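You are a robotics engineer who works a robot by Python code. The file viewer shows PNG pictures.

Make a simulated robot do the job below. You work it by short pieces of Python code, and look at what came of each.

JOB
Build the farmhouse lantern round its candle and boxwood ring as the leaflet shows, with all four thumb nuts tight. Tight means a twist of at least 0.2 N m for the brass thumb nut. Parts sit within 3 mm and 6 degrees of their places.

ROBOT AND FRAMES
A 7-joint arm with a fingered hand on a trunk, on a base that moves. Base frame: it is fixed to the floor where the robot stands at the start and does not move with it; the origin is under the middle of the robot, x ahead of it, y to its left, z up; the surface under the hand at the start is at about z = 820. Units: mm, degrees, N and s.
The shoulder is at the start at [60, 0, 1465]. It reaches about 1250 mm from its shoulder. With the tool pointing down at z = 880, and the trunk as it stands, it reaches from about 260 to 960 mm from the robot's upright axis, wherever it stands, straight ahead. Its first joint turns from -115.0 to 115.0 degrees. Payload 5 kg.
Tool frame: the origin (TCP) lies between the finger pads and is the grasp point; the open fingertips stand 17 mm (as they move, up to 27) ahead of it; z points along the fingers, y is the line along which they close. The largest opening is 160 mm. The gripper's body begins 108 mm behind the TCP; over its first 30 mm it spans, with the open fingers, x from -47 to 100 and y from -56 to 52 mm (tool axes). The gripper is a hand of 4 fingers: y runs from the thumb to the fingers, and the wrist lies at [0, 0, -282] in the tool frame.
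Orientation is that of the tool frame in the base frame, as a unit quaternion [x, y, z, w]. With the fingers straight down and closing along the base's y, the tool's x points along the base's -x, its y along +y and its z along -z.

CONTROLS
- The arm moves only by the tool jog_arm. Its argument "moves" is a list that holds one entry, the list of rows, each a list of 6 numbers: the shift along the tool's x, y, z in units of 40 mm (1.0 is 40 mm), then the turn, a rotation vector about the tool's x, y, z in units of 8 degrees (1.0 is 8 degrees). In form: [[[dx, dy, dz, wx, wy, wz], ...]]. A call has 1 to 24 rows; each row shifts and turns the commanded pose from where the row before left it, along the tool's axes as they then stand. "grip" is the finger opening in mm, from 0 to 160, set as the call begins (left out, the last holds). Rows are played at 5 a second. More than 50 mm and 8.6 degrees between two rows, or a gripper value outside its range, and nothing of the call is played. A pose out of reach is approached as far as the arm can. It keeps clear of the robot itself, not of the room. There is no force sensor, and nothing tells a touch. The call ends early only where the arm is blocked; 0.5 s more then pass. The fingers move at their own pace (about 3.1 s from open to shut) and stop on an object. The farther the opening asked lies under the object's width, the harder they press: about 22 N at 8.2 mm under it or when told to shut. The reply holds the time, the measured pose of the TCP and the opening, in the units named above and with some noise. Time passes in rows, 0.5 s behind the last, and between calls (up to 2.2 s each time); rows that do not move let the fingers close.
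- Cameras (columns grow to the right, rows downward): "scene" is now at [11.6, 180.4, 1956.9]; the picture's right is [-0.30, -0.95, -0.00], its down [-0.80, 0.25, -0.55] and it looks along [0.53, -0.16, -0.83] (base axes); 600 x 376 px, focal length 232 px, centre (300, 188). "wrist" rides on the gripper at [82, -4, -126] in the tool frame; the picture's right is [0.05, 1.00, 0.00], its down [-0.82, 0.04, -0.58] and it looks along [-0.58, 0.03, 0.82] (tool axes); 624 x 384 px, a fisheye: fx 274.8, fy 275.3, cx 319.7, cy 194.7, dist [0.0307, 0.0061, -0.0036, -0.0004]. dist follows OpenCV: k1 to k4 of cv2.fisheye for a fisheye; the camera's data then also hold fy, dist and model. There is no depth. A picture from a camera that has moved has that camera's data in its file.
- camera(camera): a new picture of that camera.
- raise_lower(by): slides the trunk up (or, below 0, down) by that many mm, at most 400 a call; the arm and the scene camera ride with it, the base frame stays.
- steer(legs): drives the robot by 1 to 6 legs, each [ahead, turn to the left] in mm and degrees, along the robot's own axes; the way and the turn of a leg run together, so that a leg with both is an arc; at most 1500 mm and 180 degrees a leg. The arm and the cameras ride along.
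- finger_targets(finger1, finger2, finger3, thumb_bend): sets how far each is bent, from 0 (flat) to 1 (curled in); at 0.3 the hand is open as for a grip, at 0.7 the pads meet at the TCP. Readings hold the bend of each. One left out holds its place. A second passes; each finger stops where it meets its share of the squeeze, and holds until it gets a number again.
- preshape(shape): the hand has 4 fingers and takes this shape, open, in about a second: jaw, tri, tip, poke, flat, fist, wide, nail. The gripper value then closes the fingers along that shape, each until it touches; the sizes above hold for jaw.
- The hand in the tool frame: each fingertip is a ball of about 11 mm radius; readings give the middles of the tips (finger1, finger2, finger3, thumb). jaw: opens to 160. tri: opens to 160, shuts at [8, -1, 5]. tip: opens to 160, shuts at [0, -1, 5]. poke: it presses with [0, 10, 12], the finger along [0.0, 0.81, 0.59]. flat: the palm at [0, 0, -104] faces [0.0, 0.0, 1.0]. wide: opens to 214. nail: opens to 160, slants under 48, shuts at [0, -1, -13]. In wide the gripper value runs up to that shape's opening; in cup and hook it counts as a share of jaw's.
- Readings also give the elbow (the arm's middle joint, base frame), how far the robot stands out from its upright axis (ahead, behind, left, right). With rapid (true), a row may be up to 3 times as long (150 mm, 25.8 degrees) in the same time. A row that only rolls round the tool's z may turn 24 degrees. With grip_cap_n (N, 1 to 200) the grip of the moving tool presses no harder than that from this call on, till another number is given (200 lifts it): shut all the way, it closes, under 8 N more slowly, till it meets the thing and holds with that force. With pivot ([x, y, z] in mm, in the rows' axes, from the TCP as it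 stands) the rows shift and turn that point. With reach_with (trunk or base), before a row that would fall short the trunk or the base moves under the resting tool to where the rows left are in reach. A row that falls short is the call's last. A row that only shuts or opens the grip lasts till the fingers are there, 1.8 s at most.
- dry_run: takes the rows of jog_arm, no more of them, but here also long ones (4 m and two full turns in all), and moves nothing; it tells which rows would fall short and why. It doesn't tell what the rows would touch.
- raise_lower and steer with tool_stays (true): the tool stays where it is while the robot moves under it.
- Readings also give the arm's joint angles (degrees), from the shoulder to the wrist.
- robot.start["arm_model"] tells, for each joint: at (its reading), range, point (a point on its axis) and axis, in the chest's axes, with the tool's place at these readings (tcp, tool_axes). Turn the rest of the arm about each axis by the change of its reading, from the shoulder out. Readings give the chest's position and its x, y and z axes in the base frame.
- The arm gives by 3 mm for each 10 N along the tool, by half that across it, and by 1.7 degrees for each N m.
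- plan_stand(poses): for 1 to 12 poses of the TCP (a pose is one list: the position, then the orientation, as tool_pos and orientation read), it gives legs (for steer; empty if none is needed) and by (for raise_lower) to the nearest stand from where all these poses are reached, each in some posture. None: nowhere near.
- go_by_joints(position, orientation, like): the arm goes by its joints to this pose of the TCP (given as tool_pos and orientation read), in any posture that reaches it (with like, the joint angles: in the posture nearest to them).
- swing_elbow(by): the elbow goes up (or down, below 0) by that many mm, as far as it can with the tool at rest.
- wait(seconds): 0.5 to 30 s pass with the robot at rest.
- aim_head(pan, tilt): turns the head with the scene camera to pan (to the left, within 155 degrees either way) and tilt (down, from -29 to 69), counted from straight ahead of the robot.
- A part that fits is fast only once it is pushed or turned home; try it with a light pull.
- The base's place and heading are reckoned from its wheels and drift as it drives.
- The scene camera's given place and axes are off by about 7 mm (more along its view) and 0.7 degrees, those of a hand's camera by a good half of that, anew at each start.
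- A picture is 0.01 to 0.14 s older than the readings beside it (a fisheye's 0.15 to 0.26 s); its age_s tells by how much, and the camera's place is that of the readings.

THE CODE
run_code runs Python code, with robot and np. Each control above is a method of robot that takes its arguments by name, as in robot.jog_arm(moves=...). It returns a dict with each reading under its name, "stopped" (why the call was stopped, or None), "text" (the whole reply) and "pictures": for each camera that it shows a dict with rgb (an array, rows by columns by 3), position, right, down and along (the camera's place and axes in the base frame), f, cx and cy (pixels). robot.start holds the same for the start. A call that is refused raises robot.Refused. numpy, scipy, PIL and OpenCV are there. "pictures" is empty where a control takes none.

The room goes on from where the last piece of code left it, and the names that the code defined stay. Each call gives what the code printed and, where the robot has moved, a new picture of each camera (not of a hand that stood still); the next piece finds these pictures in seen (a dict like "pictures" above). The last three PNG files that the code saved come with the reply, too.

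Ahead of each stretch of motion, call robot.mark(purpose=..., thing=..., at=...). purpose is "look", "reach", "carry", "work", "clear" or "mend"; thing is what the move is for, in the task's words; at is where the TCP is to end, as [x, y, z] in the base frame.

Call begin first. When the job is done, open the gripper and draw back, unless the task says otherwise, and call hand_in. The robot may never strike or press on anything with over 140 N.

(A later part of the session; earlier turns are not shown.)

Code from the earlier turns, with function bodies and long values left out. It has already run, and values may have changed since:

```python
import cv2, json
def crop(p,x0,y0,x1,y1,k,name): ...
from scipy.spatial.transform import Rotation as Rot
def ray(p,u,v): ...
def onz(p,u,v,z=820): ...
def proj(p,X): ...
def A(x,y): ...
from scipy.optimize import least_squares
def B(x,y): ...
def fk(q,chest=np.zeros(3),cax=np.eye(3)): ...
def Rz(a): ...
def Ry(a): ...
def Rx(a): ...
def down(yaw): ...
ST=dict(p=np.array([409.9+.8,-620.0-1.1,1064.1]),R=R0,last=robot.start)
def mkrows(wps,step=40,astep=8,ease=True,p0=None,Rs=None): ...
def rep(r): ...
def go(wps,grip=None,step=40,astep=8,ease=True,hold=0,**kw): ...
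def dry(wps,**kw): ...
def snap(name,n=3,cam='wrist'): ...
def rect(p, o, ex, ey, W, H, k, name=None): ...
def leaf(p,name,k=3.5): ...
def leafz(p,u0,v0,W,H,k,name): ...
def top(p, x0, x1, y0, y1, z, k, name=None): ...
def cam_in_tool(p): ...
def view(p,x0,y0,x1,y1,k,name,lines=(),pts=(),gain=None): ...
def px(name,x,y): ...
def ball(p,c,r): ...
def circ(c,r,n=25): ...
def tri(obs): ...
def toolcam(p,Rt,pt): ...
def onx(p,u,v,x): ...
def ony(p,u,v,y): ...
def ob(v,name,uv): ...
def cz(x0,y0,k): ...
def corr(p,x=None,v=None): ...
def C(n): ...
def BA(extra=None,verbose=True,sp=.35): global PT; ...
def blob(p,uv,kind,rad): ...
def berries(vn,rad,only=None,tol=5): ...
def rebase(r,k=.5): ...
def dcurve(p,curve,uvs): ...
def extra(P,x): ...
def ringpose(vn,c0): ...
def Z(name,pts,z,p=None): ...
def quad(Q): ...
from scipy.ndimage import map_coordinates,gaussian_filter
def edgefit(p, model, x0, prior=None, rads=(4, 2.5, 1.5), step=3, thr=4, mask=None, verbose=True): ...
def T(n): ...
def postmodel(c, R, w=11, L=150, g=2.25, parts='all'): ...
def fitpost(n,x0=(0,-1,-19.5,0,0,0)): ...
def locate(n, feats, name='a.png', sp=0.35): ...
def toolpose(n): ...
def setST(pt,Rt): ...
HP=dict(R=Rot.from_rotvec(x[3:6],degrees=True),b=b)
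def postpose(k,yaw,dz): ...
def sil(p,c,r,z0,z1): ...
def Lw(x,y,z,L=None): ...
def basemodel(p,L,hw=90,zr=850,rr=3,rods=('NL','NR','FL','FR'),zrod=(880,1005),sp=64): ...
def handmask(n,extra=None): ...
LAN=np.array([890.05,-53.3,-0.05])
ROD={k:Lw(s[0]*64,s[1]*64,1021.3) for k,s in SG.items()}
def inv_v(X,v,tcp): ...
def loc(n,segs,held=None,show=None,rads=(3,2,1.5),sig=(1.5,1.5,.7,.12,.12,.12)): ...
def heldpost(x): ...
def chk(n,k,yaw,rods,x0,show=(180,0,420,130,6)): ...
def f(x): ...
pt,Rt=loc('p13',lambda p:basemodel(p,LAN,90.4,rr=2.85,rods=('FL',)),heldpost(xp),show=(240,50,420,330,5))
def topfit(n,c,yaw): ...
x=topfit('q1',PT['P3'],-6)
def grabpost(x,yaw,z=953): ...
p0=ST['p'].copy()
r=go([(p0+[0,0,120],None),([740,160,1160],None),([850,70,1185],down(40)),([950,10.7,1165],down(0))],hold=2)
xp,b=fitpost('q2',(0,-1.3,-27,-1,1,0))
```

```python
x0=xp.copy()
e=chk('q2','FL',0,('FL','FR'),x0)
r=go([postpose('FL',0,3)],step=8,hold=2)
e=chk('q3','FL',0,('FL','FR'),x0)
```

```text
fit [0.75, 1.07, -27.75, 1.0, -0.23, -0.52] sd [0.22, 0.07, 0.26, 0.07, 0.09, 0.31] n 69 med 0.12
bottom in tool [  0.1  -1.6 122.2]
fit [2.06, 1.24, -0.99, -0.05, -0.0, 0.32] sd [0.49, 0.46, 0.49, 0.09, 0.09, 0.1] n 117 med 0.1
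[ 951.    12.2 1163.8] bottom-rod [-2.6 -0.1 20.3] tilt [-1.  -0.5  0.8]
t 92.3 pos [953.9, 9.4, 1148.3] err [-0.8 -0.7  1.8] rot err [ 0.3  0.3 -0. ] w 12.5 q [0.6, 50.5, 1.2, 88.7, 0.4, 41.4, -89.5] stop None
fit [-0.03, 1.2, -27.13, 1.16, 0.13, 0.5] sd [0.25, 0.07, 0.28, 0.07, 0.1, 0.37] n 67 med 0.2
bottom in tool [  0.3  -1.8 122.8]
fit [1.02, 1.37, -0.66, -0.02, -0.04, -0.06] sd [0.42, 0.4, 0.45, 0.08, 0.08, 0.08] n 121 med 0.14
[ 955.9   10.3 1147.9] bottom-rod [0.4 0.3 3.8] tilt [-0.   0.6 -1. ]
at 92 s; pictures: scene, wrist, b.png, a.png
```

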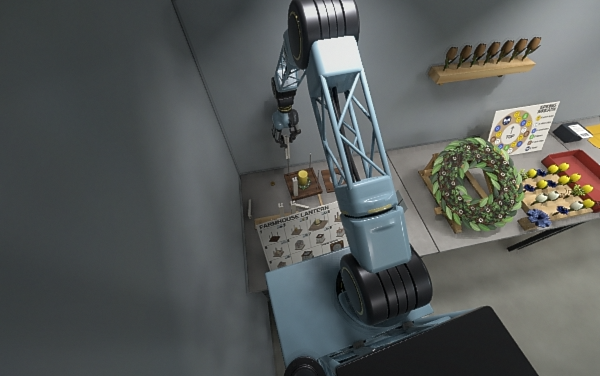

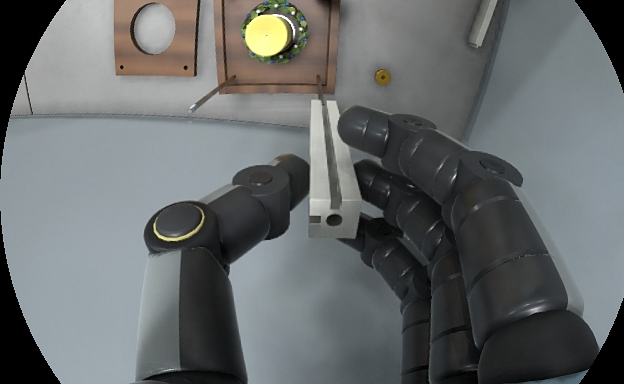

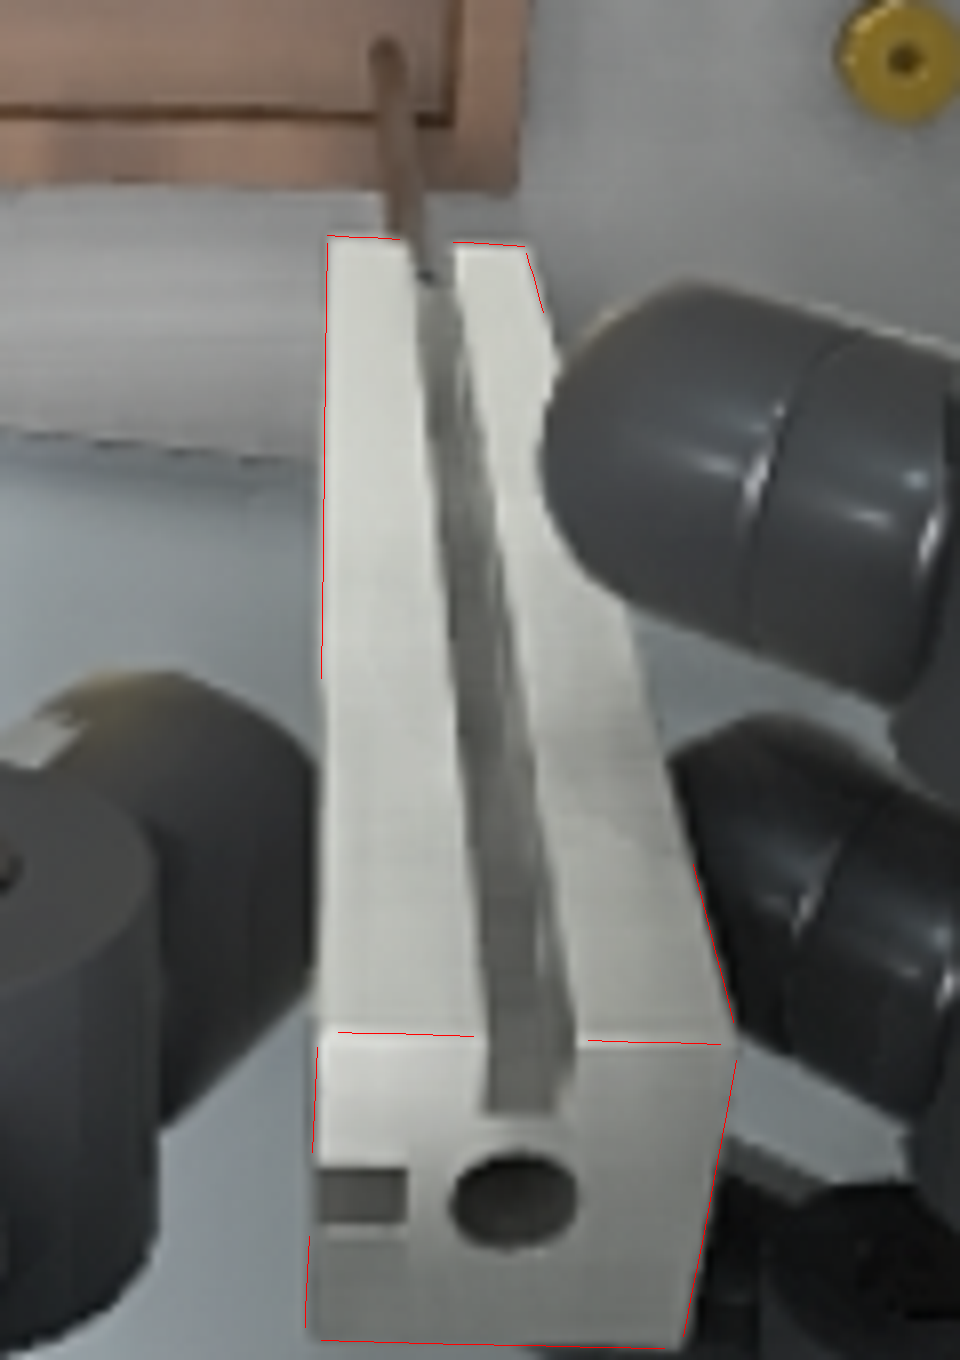

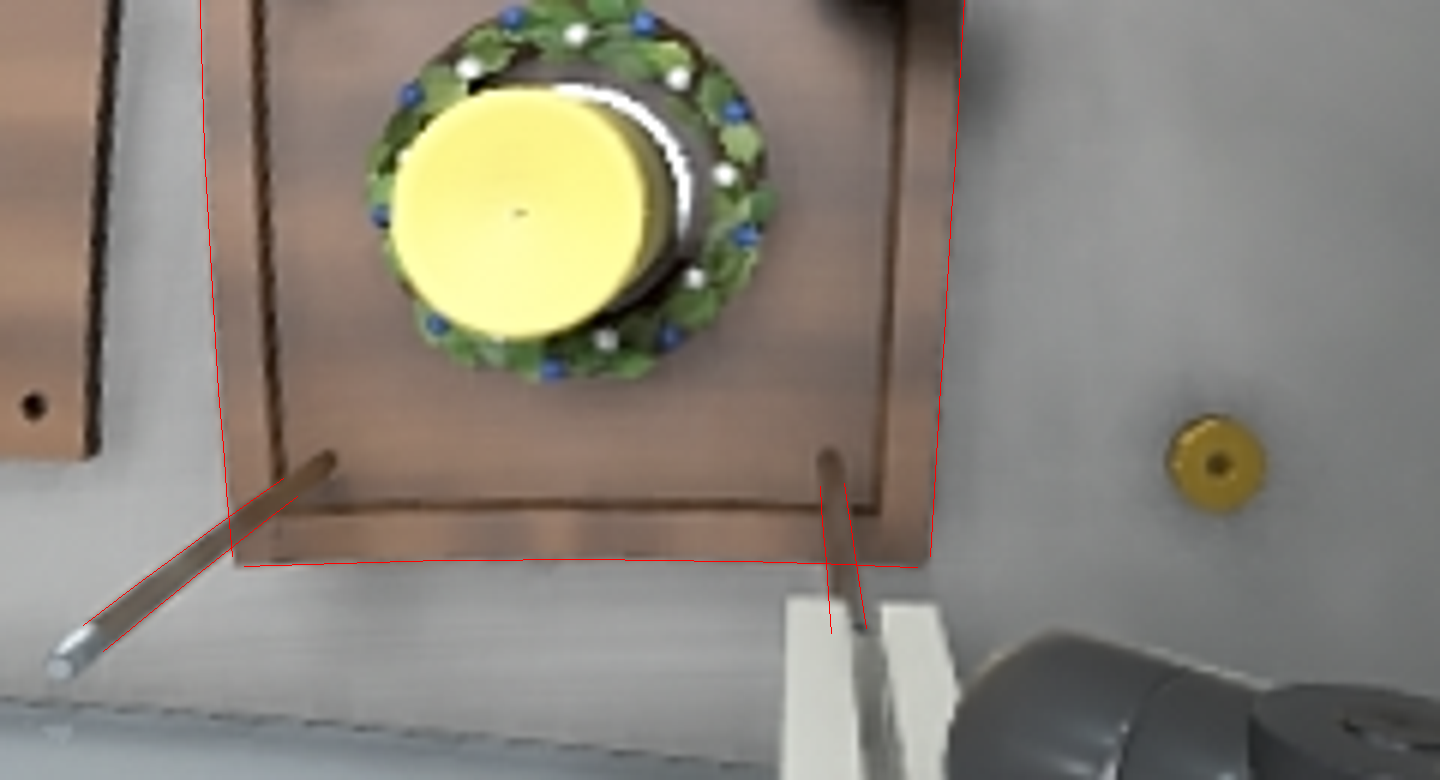

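```python
x0=(x0+HP['x'])/2
r=go([(ST['p']+[-0.3,-0.3,-2],None),(ST['p']+[-0.3,-0.3,-14],None)],step=4,hold=1)
e=chk('q4','FL',0,('FL','FR'),x0)
assert abs(HP['x'][2]-x0[2])<2 and e[2]<-7
HP.update(R=Rot.from_rotvec(x0[3:],degrees=True));HP['b']=x0[:3]+HP['R'].apply([0,0,150])
r=go([postpose('FL',0,-70)],step=12,hold=1)
e=chk('q5','FL',0,('FL','FR'),x0)
```

```text
t 93.5 pos [952.9, 8.4, 1133.6] err [-2.7 -1.6 -0.3] rot err [ 0.1  0.1 -0.1] w 12.5 q [0.7, 51.6, 1.3, 88.8, 0.3, 40.3, -89.5] stop None
fit [0.23, 1.2, -27.13, 1.15, -0.32, 0.77] sd [0.27, 0.07, 0.29, 0.07, 0.11, 0.38] n 63 med 0.23
bottom in tool [ -0.6  -1.8 122.8]
fit [1.19, 2.21, 0.44, -0.0, -0.07, -0.02] sd [0.44, 0.45, 0.41, 0.09, 0.09, 0.08] n 119 med 0.15
[ 954.4    9.  1134.9] bottom-rod [-0.3 -0.9 -9.2] tilt [ 0.   0.2 -1.2]
t 95.8 pos [953.0, 8.6, 1072.9] err [-1.4 -1.4 -1. ] rot err [ 0.1  0.1 -0.2] w 12.4 q [0.2, 56.7, 0.8, 87.8, 0.8, 35.6, -90.3] stop None
fit [-0.35, 2.07, -30.3, 1.63, 1.6, -1.63] sd [0.33, 0.07, 0.4, 0.14, 0.13, 0.55] n 30 med 0.08
bottom in tool [  3.8  -2.2 119.6]
fit [1.36, 0.04, -0.71, 0.04, -0.04, 0.11] sd [0.38, 0.43, 0.33, 0.1, 0.08, 0.09] n 135 med 0.09
[ 954.9    9.4 1072.3] bottom-rod [ -2.8  -1.1 -68.6] tilt [-0.5  1.5  1.6]
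at 96 s; pictures: scene, wrist, b.png, a.png
```

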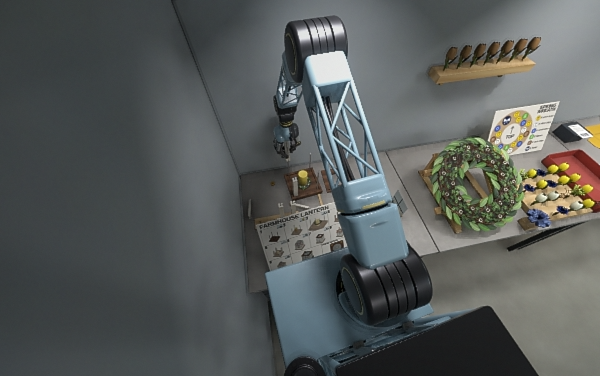

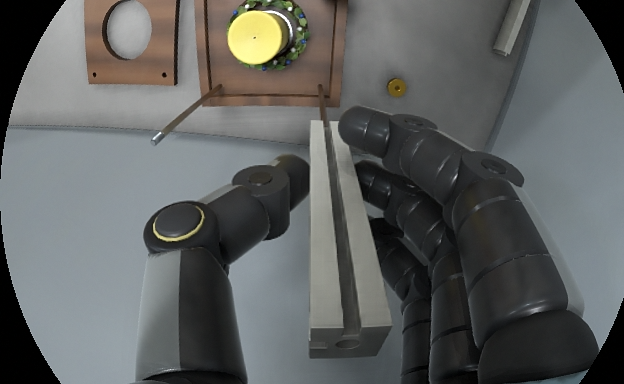

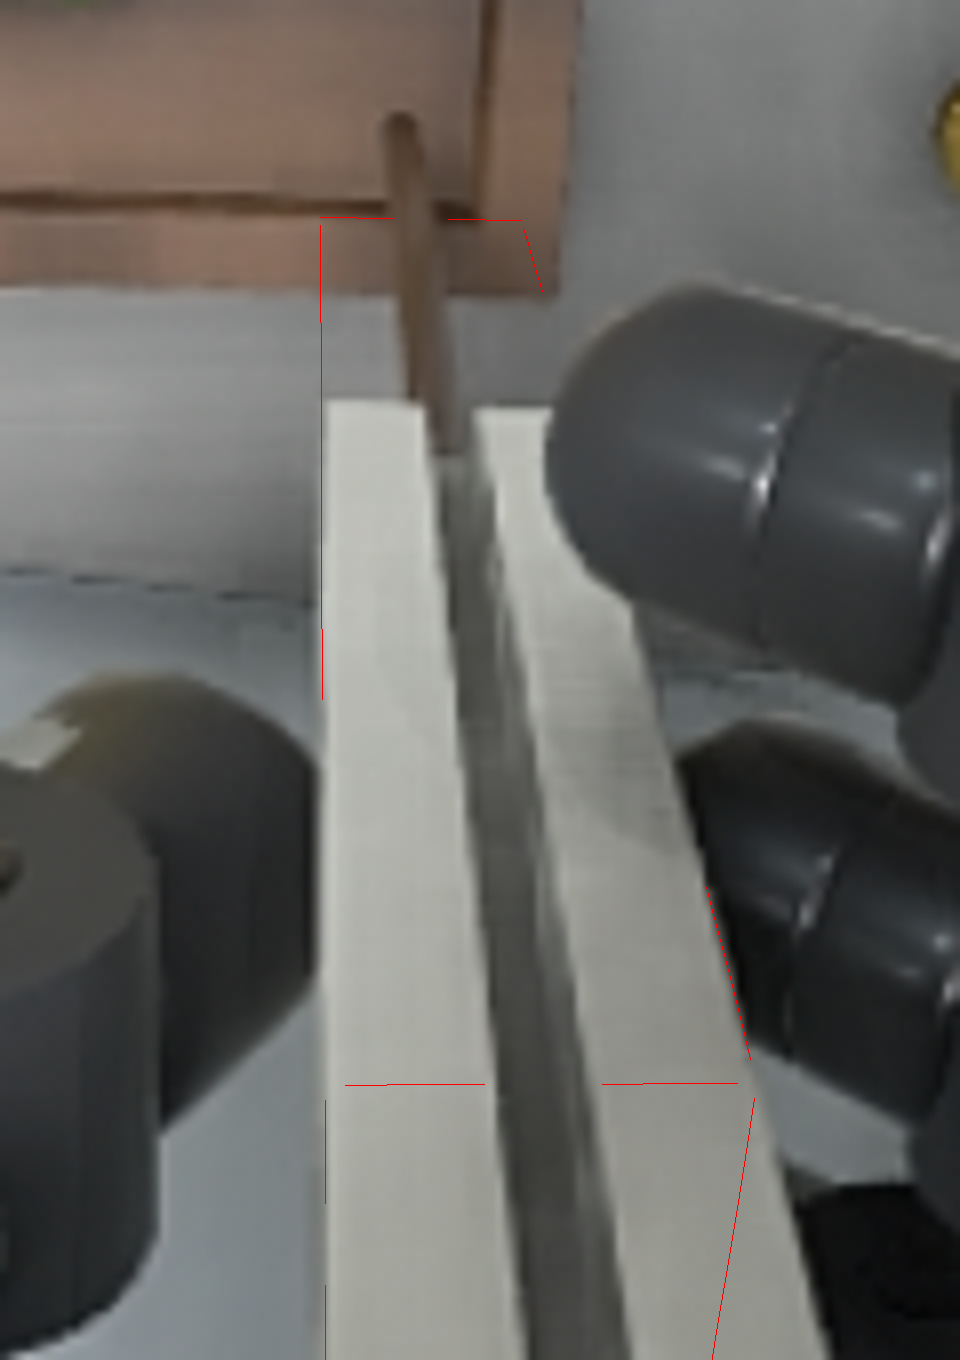

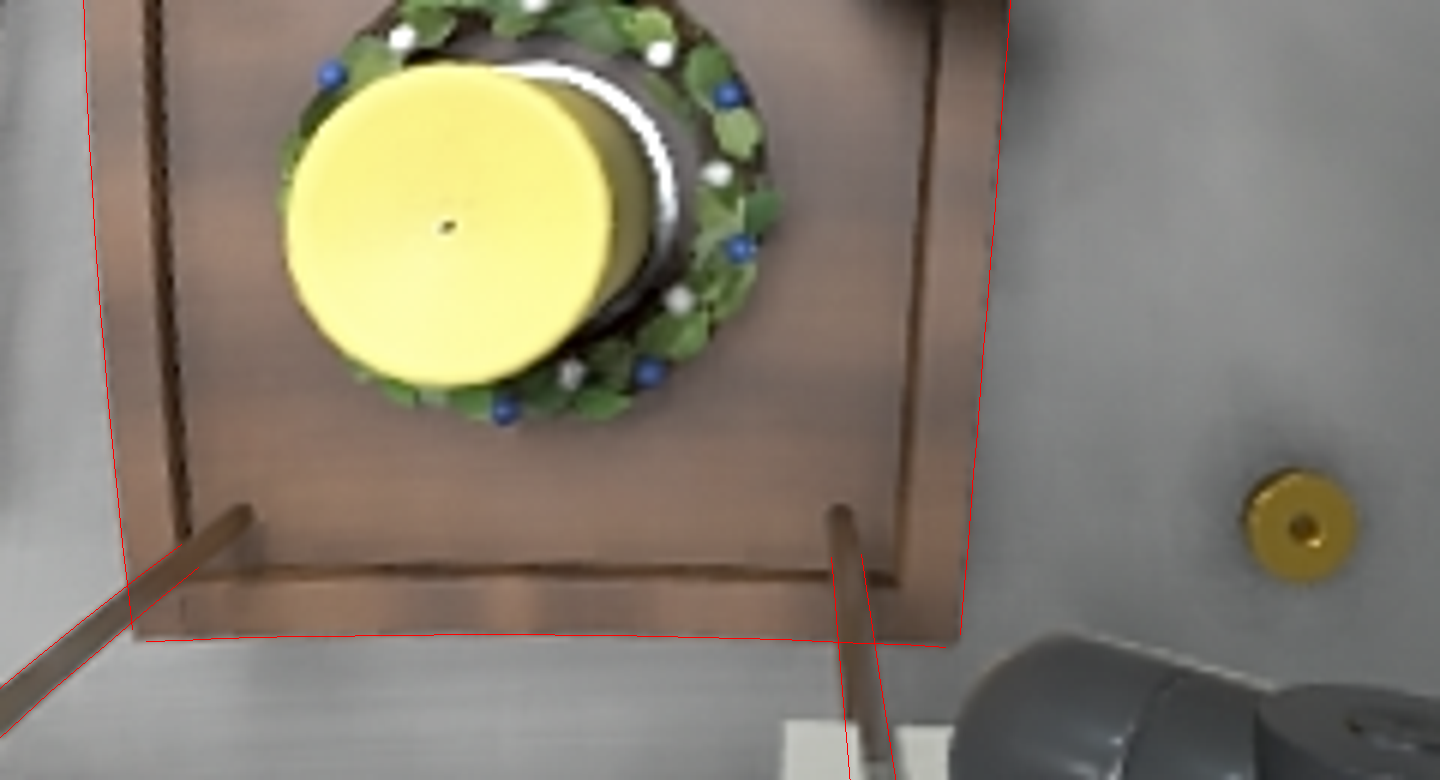

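```python
def postinit(n,cs,bl):
    q=T(n)
    def f(x):
        R=Rot.from_rotvec(x[3:],degrees=True);P=lambda a,b_,z:x[:3]+R.apply([a,b_,z])
        return np.r_[(proj(q,[P(11,-11,0),P(11,11,0),P(-11,11,0),P(-11,-11,0),P(11,-11,150)])-np.r_[cs,[bl]]).ravel(),x[3:]*.3]
    return least_squares(f,[0,0,-60,0,0,0]).x
x1=postinit('q5',[[310,328],[391.5,326],[375.5,356],[308.5,358]],[310.6,119.8]);print(x1)
e=chk('q5','FL',0,('FL','FR'),x1)
xp=HP['x'];view(T('q5'),270,90,410,380,4.5,'b.png',lines=postmodel(xp[:3],Rot.from_rotvec(xp[3:],degrees=True)),gain=.8)
view(C('p13'),300,290,360,380,12,'c.png',pts=[ROD['NL']-[0,0,d] for d in(0,5,10,15,20)],gain=.6)
```

```text
[ -0.2   2.7 -84.3   1.1   0.4  -0.2]
fit [0.42, 2.71, -84.52, 1.38, 0.26, 0.09] sd [0.14, 0.05, 0.07, 0.05, 0.06, 0.25] n 106 med 0.16
bottom in tool [ 1.1 -0.9 65.4]
fit [1.2, 0.36, -0.57, -0.02, -0.07, 0.1] sd [0.28, 0.25, 0.32, 0.07, 0.07, 0.07] n 158 med 0.11
[ 954.7    9.7 1072.4] bottom-rod [ -0.3  -0.6 -14.3] tilt [-0.3  0.1 -0.1]
at 96 s; pictures: a.png, b.png, c.png
```

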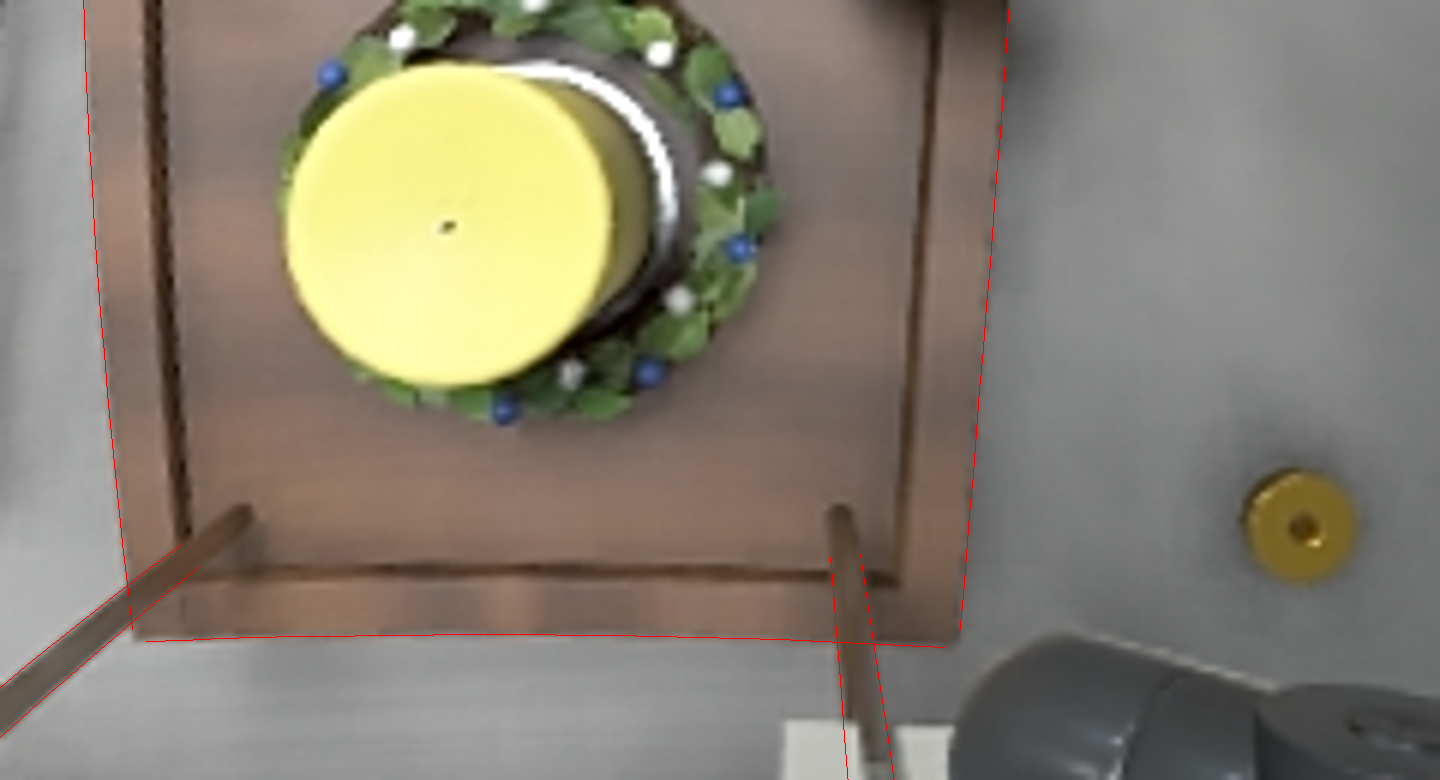

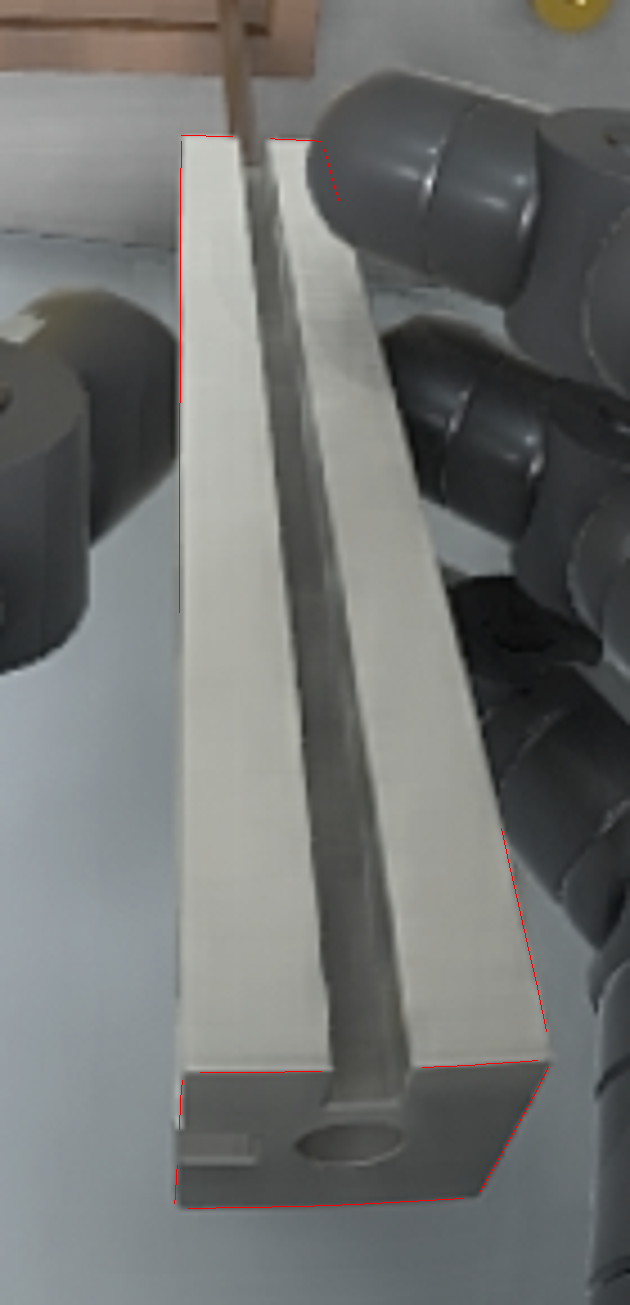

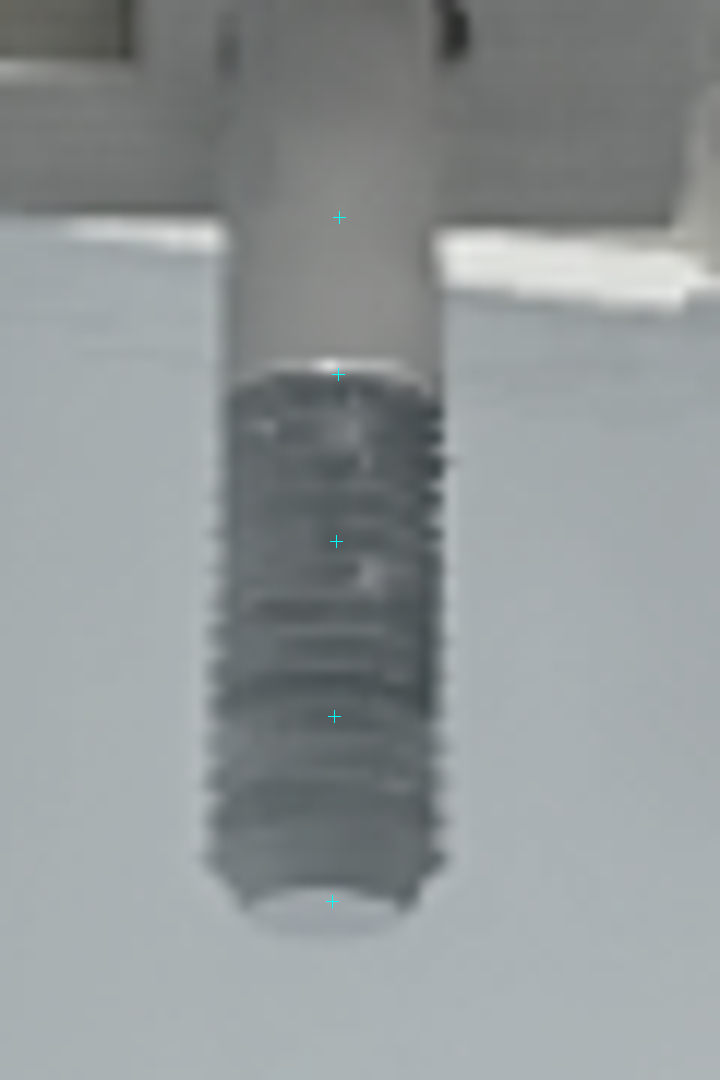

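```python
robot.mark(purpose='mend',thing='corner post',at=[954.7,10.3,925])
p0=ST['p'].copy();x0=HP['x'].copy()
r=go([(p0+[0.3,0.9,1.5],None),(p0+[0.3,0.7,-6],None)],step=2,ease=False,hold=1)
def chk2(n,k,yaw,rods,x0):
    snap(n,8);q=T(n)
    # search along the post for slip first
    best=None
    G=cv2.GaussianBlur(q['rgb'].astype(float).mean(2),(0,0),.8)
    for dz in np.arange(-60,8,.5):
        x=np.array(x0,float);R=Rot.from_rotvec(x[3:],degrees=True);c=x[:3]+R.apply([0,0,dz]);sc=0
        for (xx,z,w) in((-11,0,1),(11,150,1),(11,0,.5)):
            uv=proj(q,[c+R.apply([xx,y,z]) for y in(-9,-7,-5,5,7)])
            sc+=w*abs(np.mean(map_coordinates(G,[uv[:,1]-1.2,uv[:,0]],order=1,mode='nearest')-map_coordinates(G,[uv[:,1]+1.2,uv[:,0]],order=1,mode='nearest')))
        if best is None or sc>best[0]:best=(sc,np.r_[c,x[3:]])
    e=chk(n,k,yaw,rods,best[1]);xp=HP['x']
    view(T(n),250,60,420,384,4,'b.png',lines=postmodel(xp[:3],Rot.from_rotvec(xp[3:],degrees=True)),gain=.8)
    return e
e=chk2('q6','FL',0,('FL','FR'),x0)
```

```text
t 97.2 pos [953.0, 10.3, 1066.0] err [-2.  -0.1 -0.4] rot err [ 0.   0.2 -0.2] w 12.3 q [0.1, 57.3, 0.8, 87.6, 0.7, 35.2, -90.1] stop None
fit [0.73, 4.58, -83.63, 2.36, 0.01, -0.22] sd [0.14, 0.05, 0.07, 0.05, 0.06, 0.26] n 102 med 0.15
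bottom in tool [ 0.8 -1.6 66.2]
fit [0.75, 0.51, -1.09, -0.04, -0.05, 0.07] sd [0.26, 0.25, 0.31, 0.07, 0.07, 0.07] n 162 med 0.09
[ 954.5   11.2 1065.3] bottom-rod [ -0.3   0.2 -22.3] tilt [-1.3 -0.   0.2]
at 97 s; pictures: scene, wrist, a.png, b.png
```

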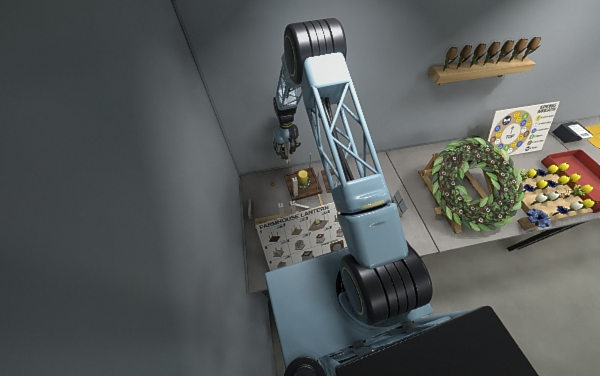

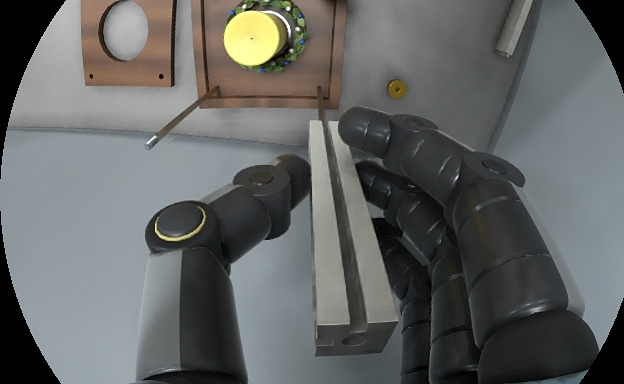

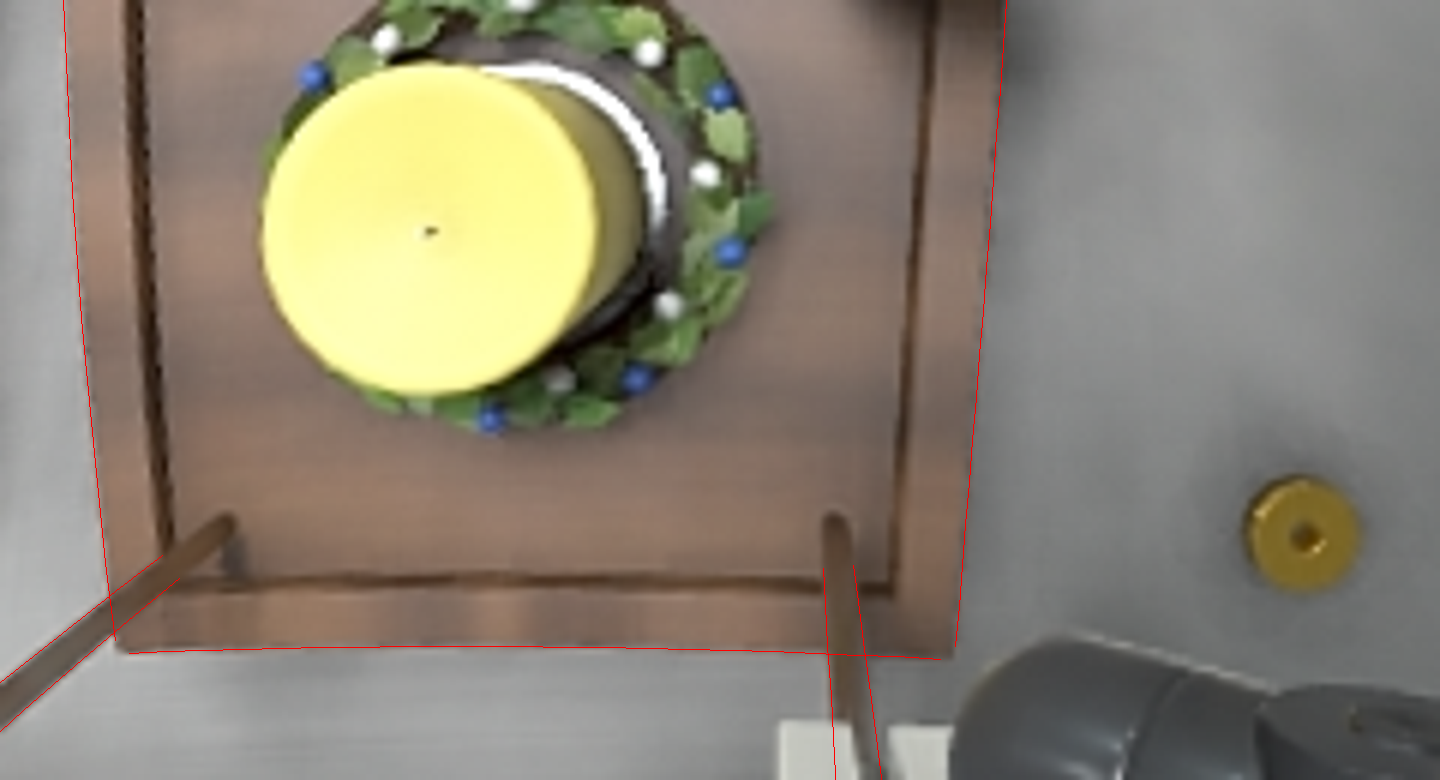

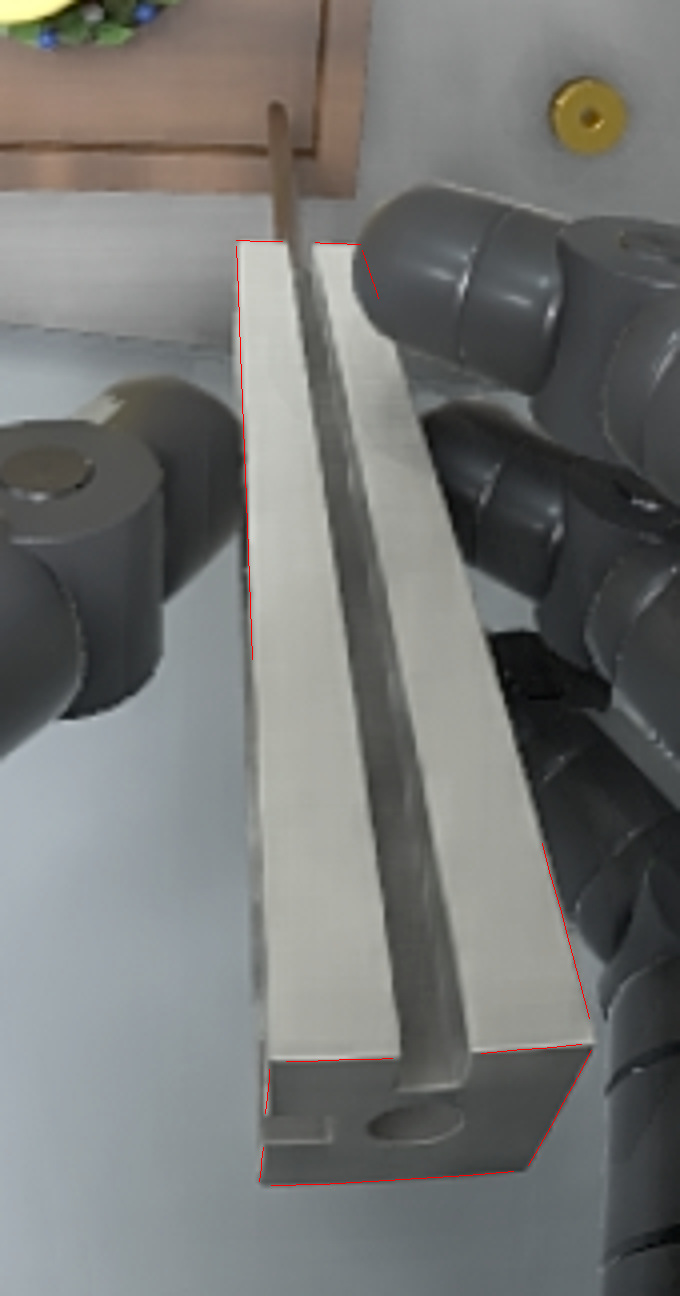

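```python
robot.mark(purpose='carry',thing='corner post',at=[954.8,9.8,926])
x0=HP['x'].copy();Rr=Rx(0.3)*ST['R']
r=go([([954.8,10.0,1050],Rr),([954.8,10.0,927],None)],step=18,hold=1)
e=chk2('q7','FL',0,('FR',),np.r_[x0[0],2.7,x0[2],1.4,0,0])
```

```text
t 99.6 pos [954.1, 8.8, 926.7] err [-0.7 -1.2 -0.3] rot err [-0.2  0.2 -0.2] w 12.3 q [0.8, 70.6, 1.5, 80.8, -0.7, 28.8, -89.5] stop None
fit [0.17, 3.05, -83.77, 1.38, 0.33, -0.29] sd [0.15, 0.06, 0.08, 0.05, 0.06, 0.26] n 100 med 0.14
bottom in tool [ 1.  -0.6 66.2]
fit [0.45, 0.57, 0.8, 0.1, 0.08, 0.05] sd [0.2, 0.2, 0.18, 0.1, 0.07, 0.06] n 222 med 0.1
[955.7   8.8 926.9] bottom-rod [   0.5   -1.  -160.5] tilt [-0.2  0.4  0.3]
at 100 s; pictures: scene, wrist, a.png, b.png
```

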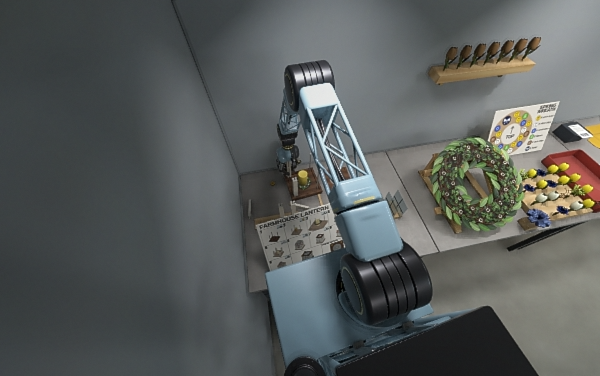

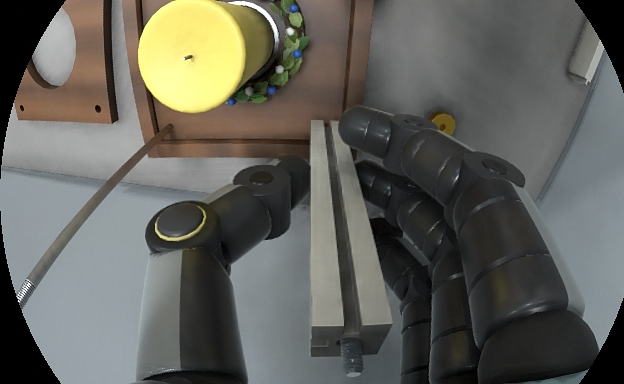

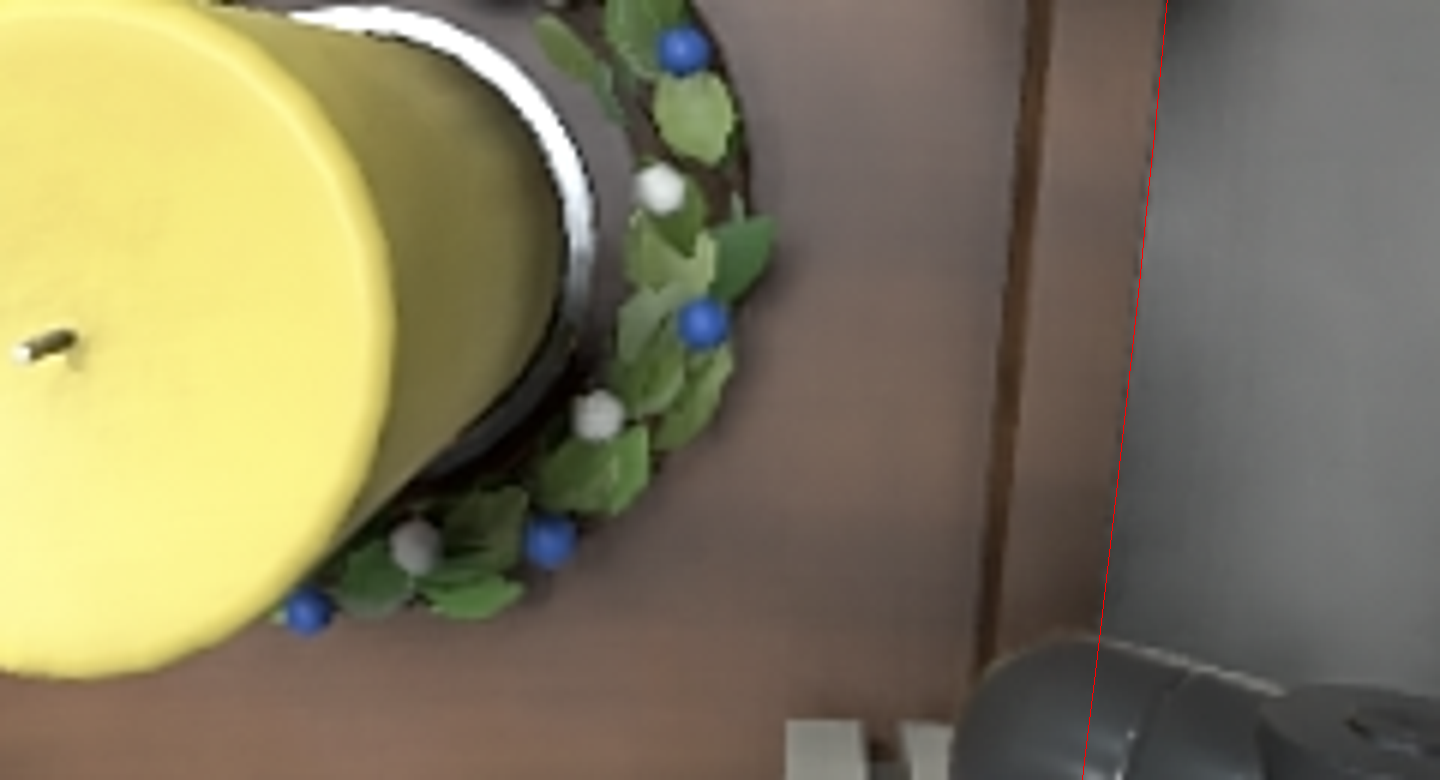

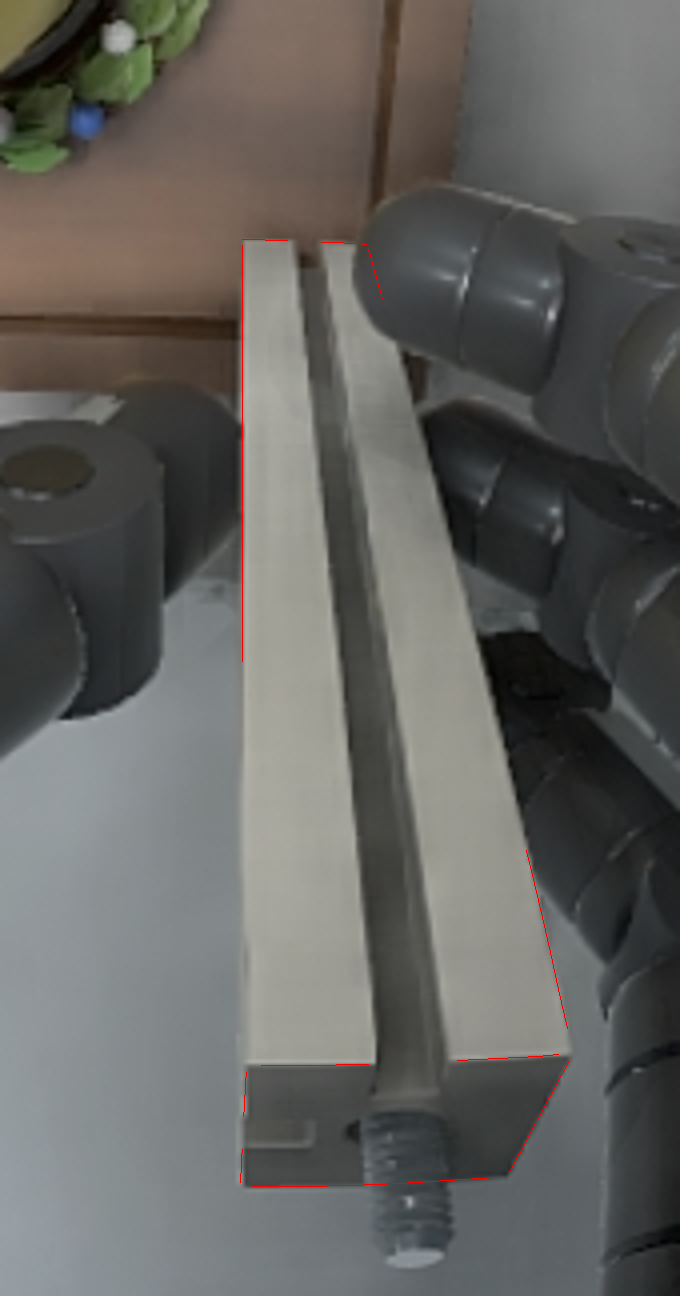

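```python
robot.mark(purpose='clear',thing='corner post',at=[955,10,1050])
r=go([(ST['p'],None)],grip=46,hold=2)
e=chk2('q8','FL',0,('FR',),np.r_[0.4,2.2,-68,1.2,0.2,0])
robot.mark(purpose='reach',thing='corner post',at=[711,116.7,953])
r=go([(ST['p']+[0,0,122],down(0)),([900,70,1065],down(25)),([740,112,1040],down(84)),([711,116.7,1000],None)],hold=2);rebase(r)
snap('u1',6);x=topfit('u1',PT['P2'],-6)
```

```text
t 101.6 pos [954.0, 8.9, 926.9] err [-1.7  0.1 -0. ] rot err [-0.1  0.1 -0.2] w 45.8 q [0.7, 70.5, 1.5, 80.8, -0.7, 28.7, -89.5] stop None
fit [0.04, 2.74, -68.35, 1.37, 0.36, -0.65] sd [0.15, 0.05, 0.11, 0.05, 0.06, 0.23] n 93 med 0.11
bottom in tool [ 1.  -0.8 81.6]
fit [0.3, 0.55, -0.23, 0.15, 0.02, 0.06] sd [0.25, 0.23, 0.18, 0.11, 0.07, 0.07] n 215 med 0.09
[955.4   8.8 926.2] bottom-rod [   0.4   -0.9 -176.7] tilt [-0.1  0.3  0.7]
t 105.5 pos [708.4, 117.6, 998.8] err [-2.6  0.9 -1.2] rot err [ 0.2  0.2 -0.2] w 46.0 q [-8.7, 52.7, 5.2, 121.6, -34.8, 7.1, -127.4] stop None
fit [711.8, 116.47, -6.0] sd [0.05, 0.06, 0.42] n 61 med 0.21
at 106 s; pictures: scene, wrist, b.png, a.png
```

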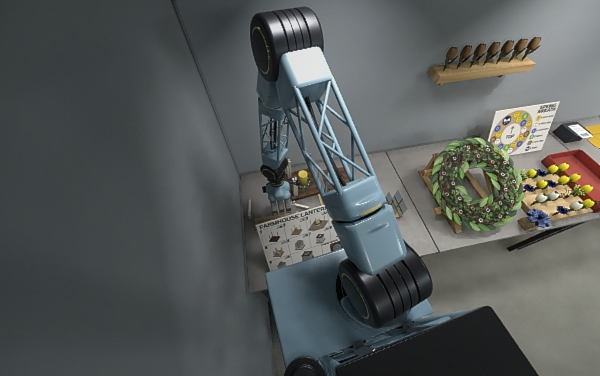

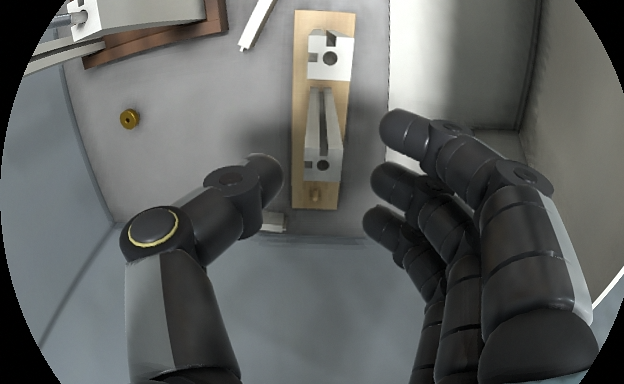

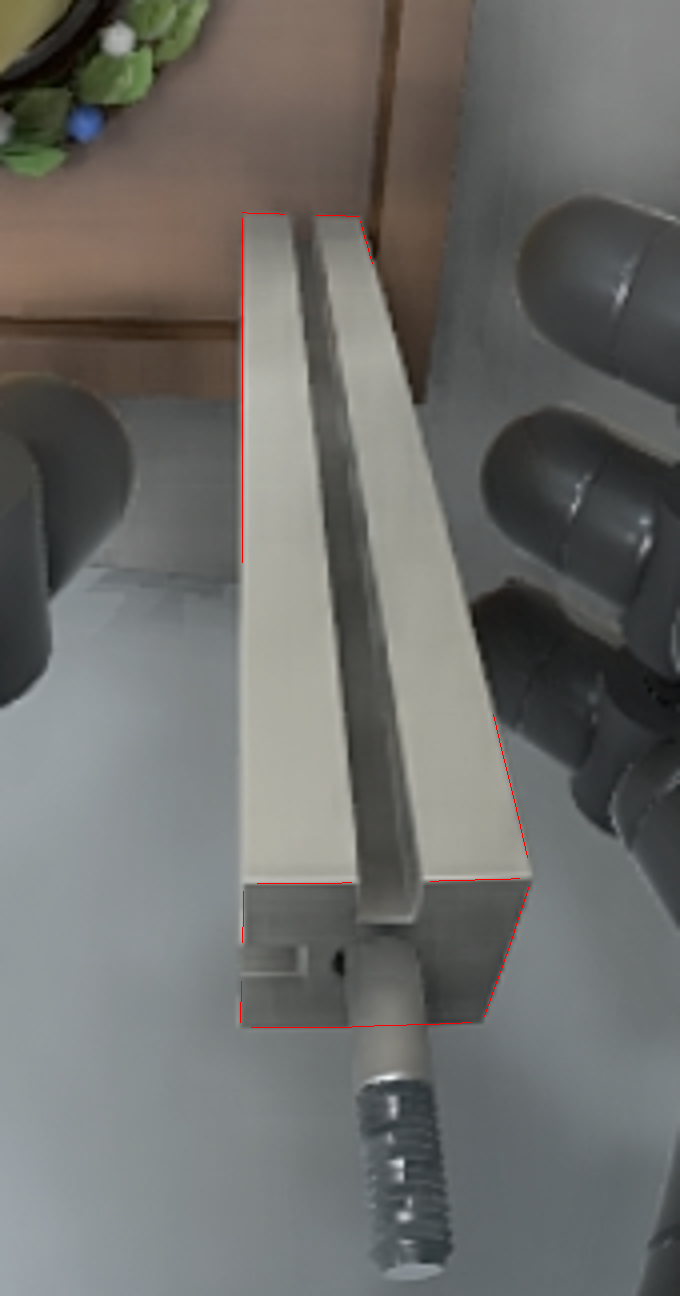

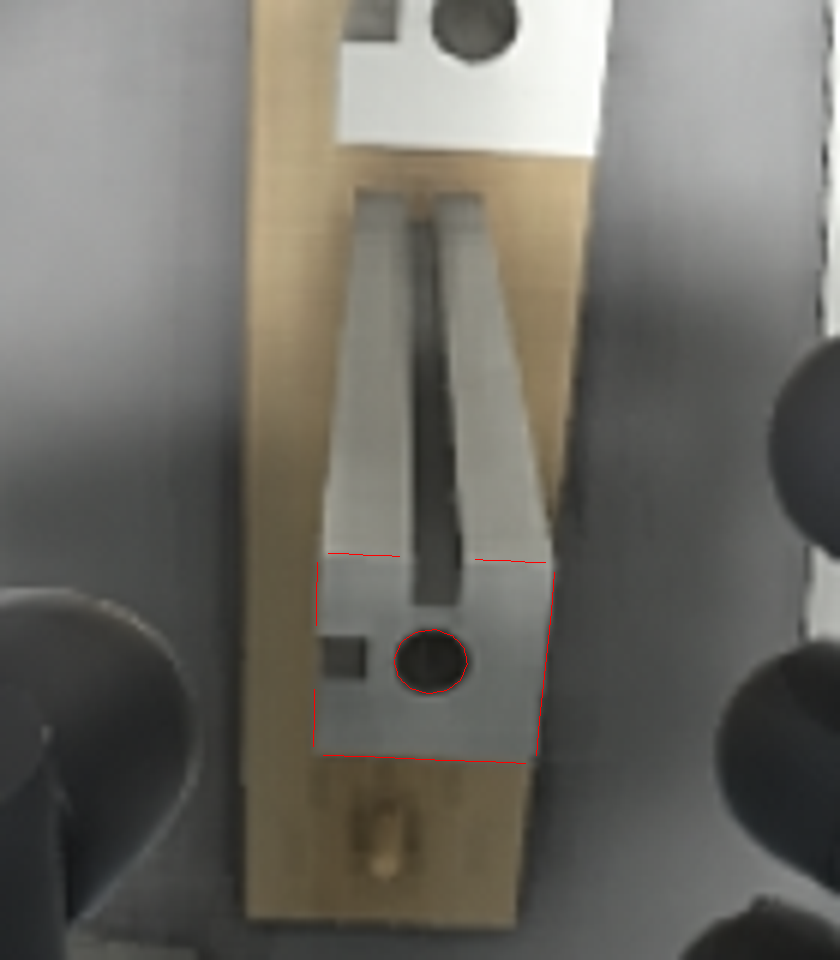

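```python
top(C('q3'),880,1100,-420,200,820,2.5,'a.png')
top(C('c4'),880,1100,-160,200,820,4,'b.png')
dry([([711,116,1100],None),([850,-30,1185],down(-10)),([954,-117,1165],down(-90)),([954,-117,960],None)],step=100,astep=20)
```

```text
every row is in reach
fingertips at the last pose, as now bent (base frame): [[987.0, -88.0, 956.0], [987.0, -118.0, 955.0], [986.0, -148.0, 956.0], [917.0, -118.0, 958.0]]
at 106 s; pictures: scene, wrist, a.png, b.png
```

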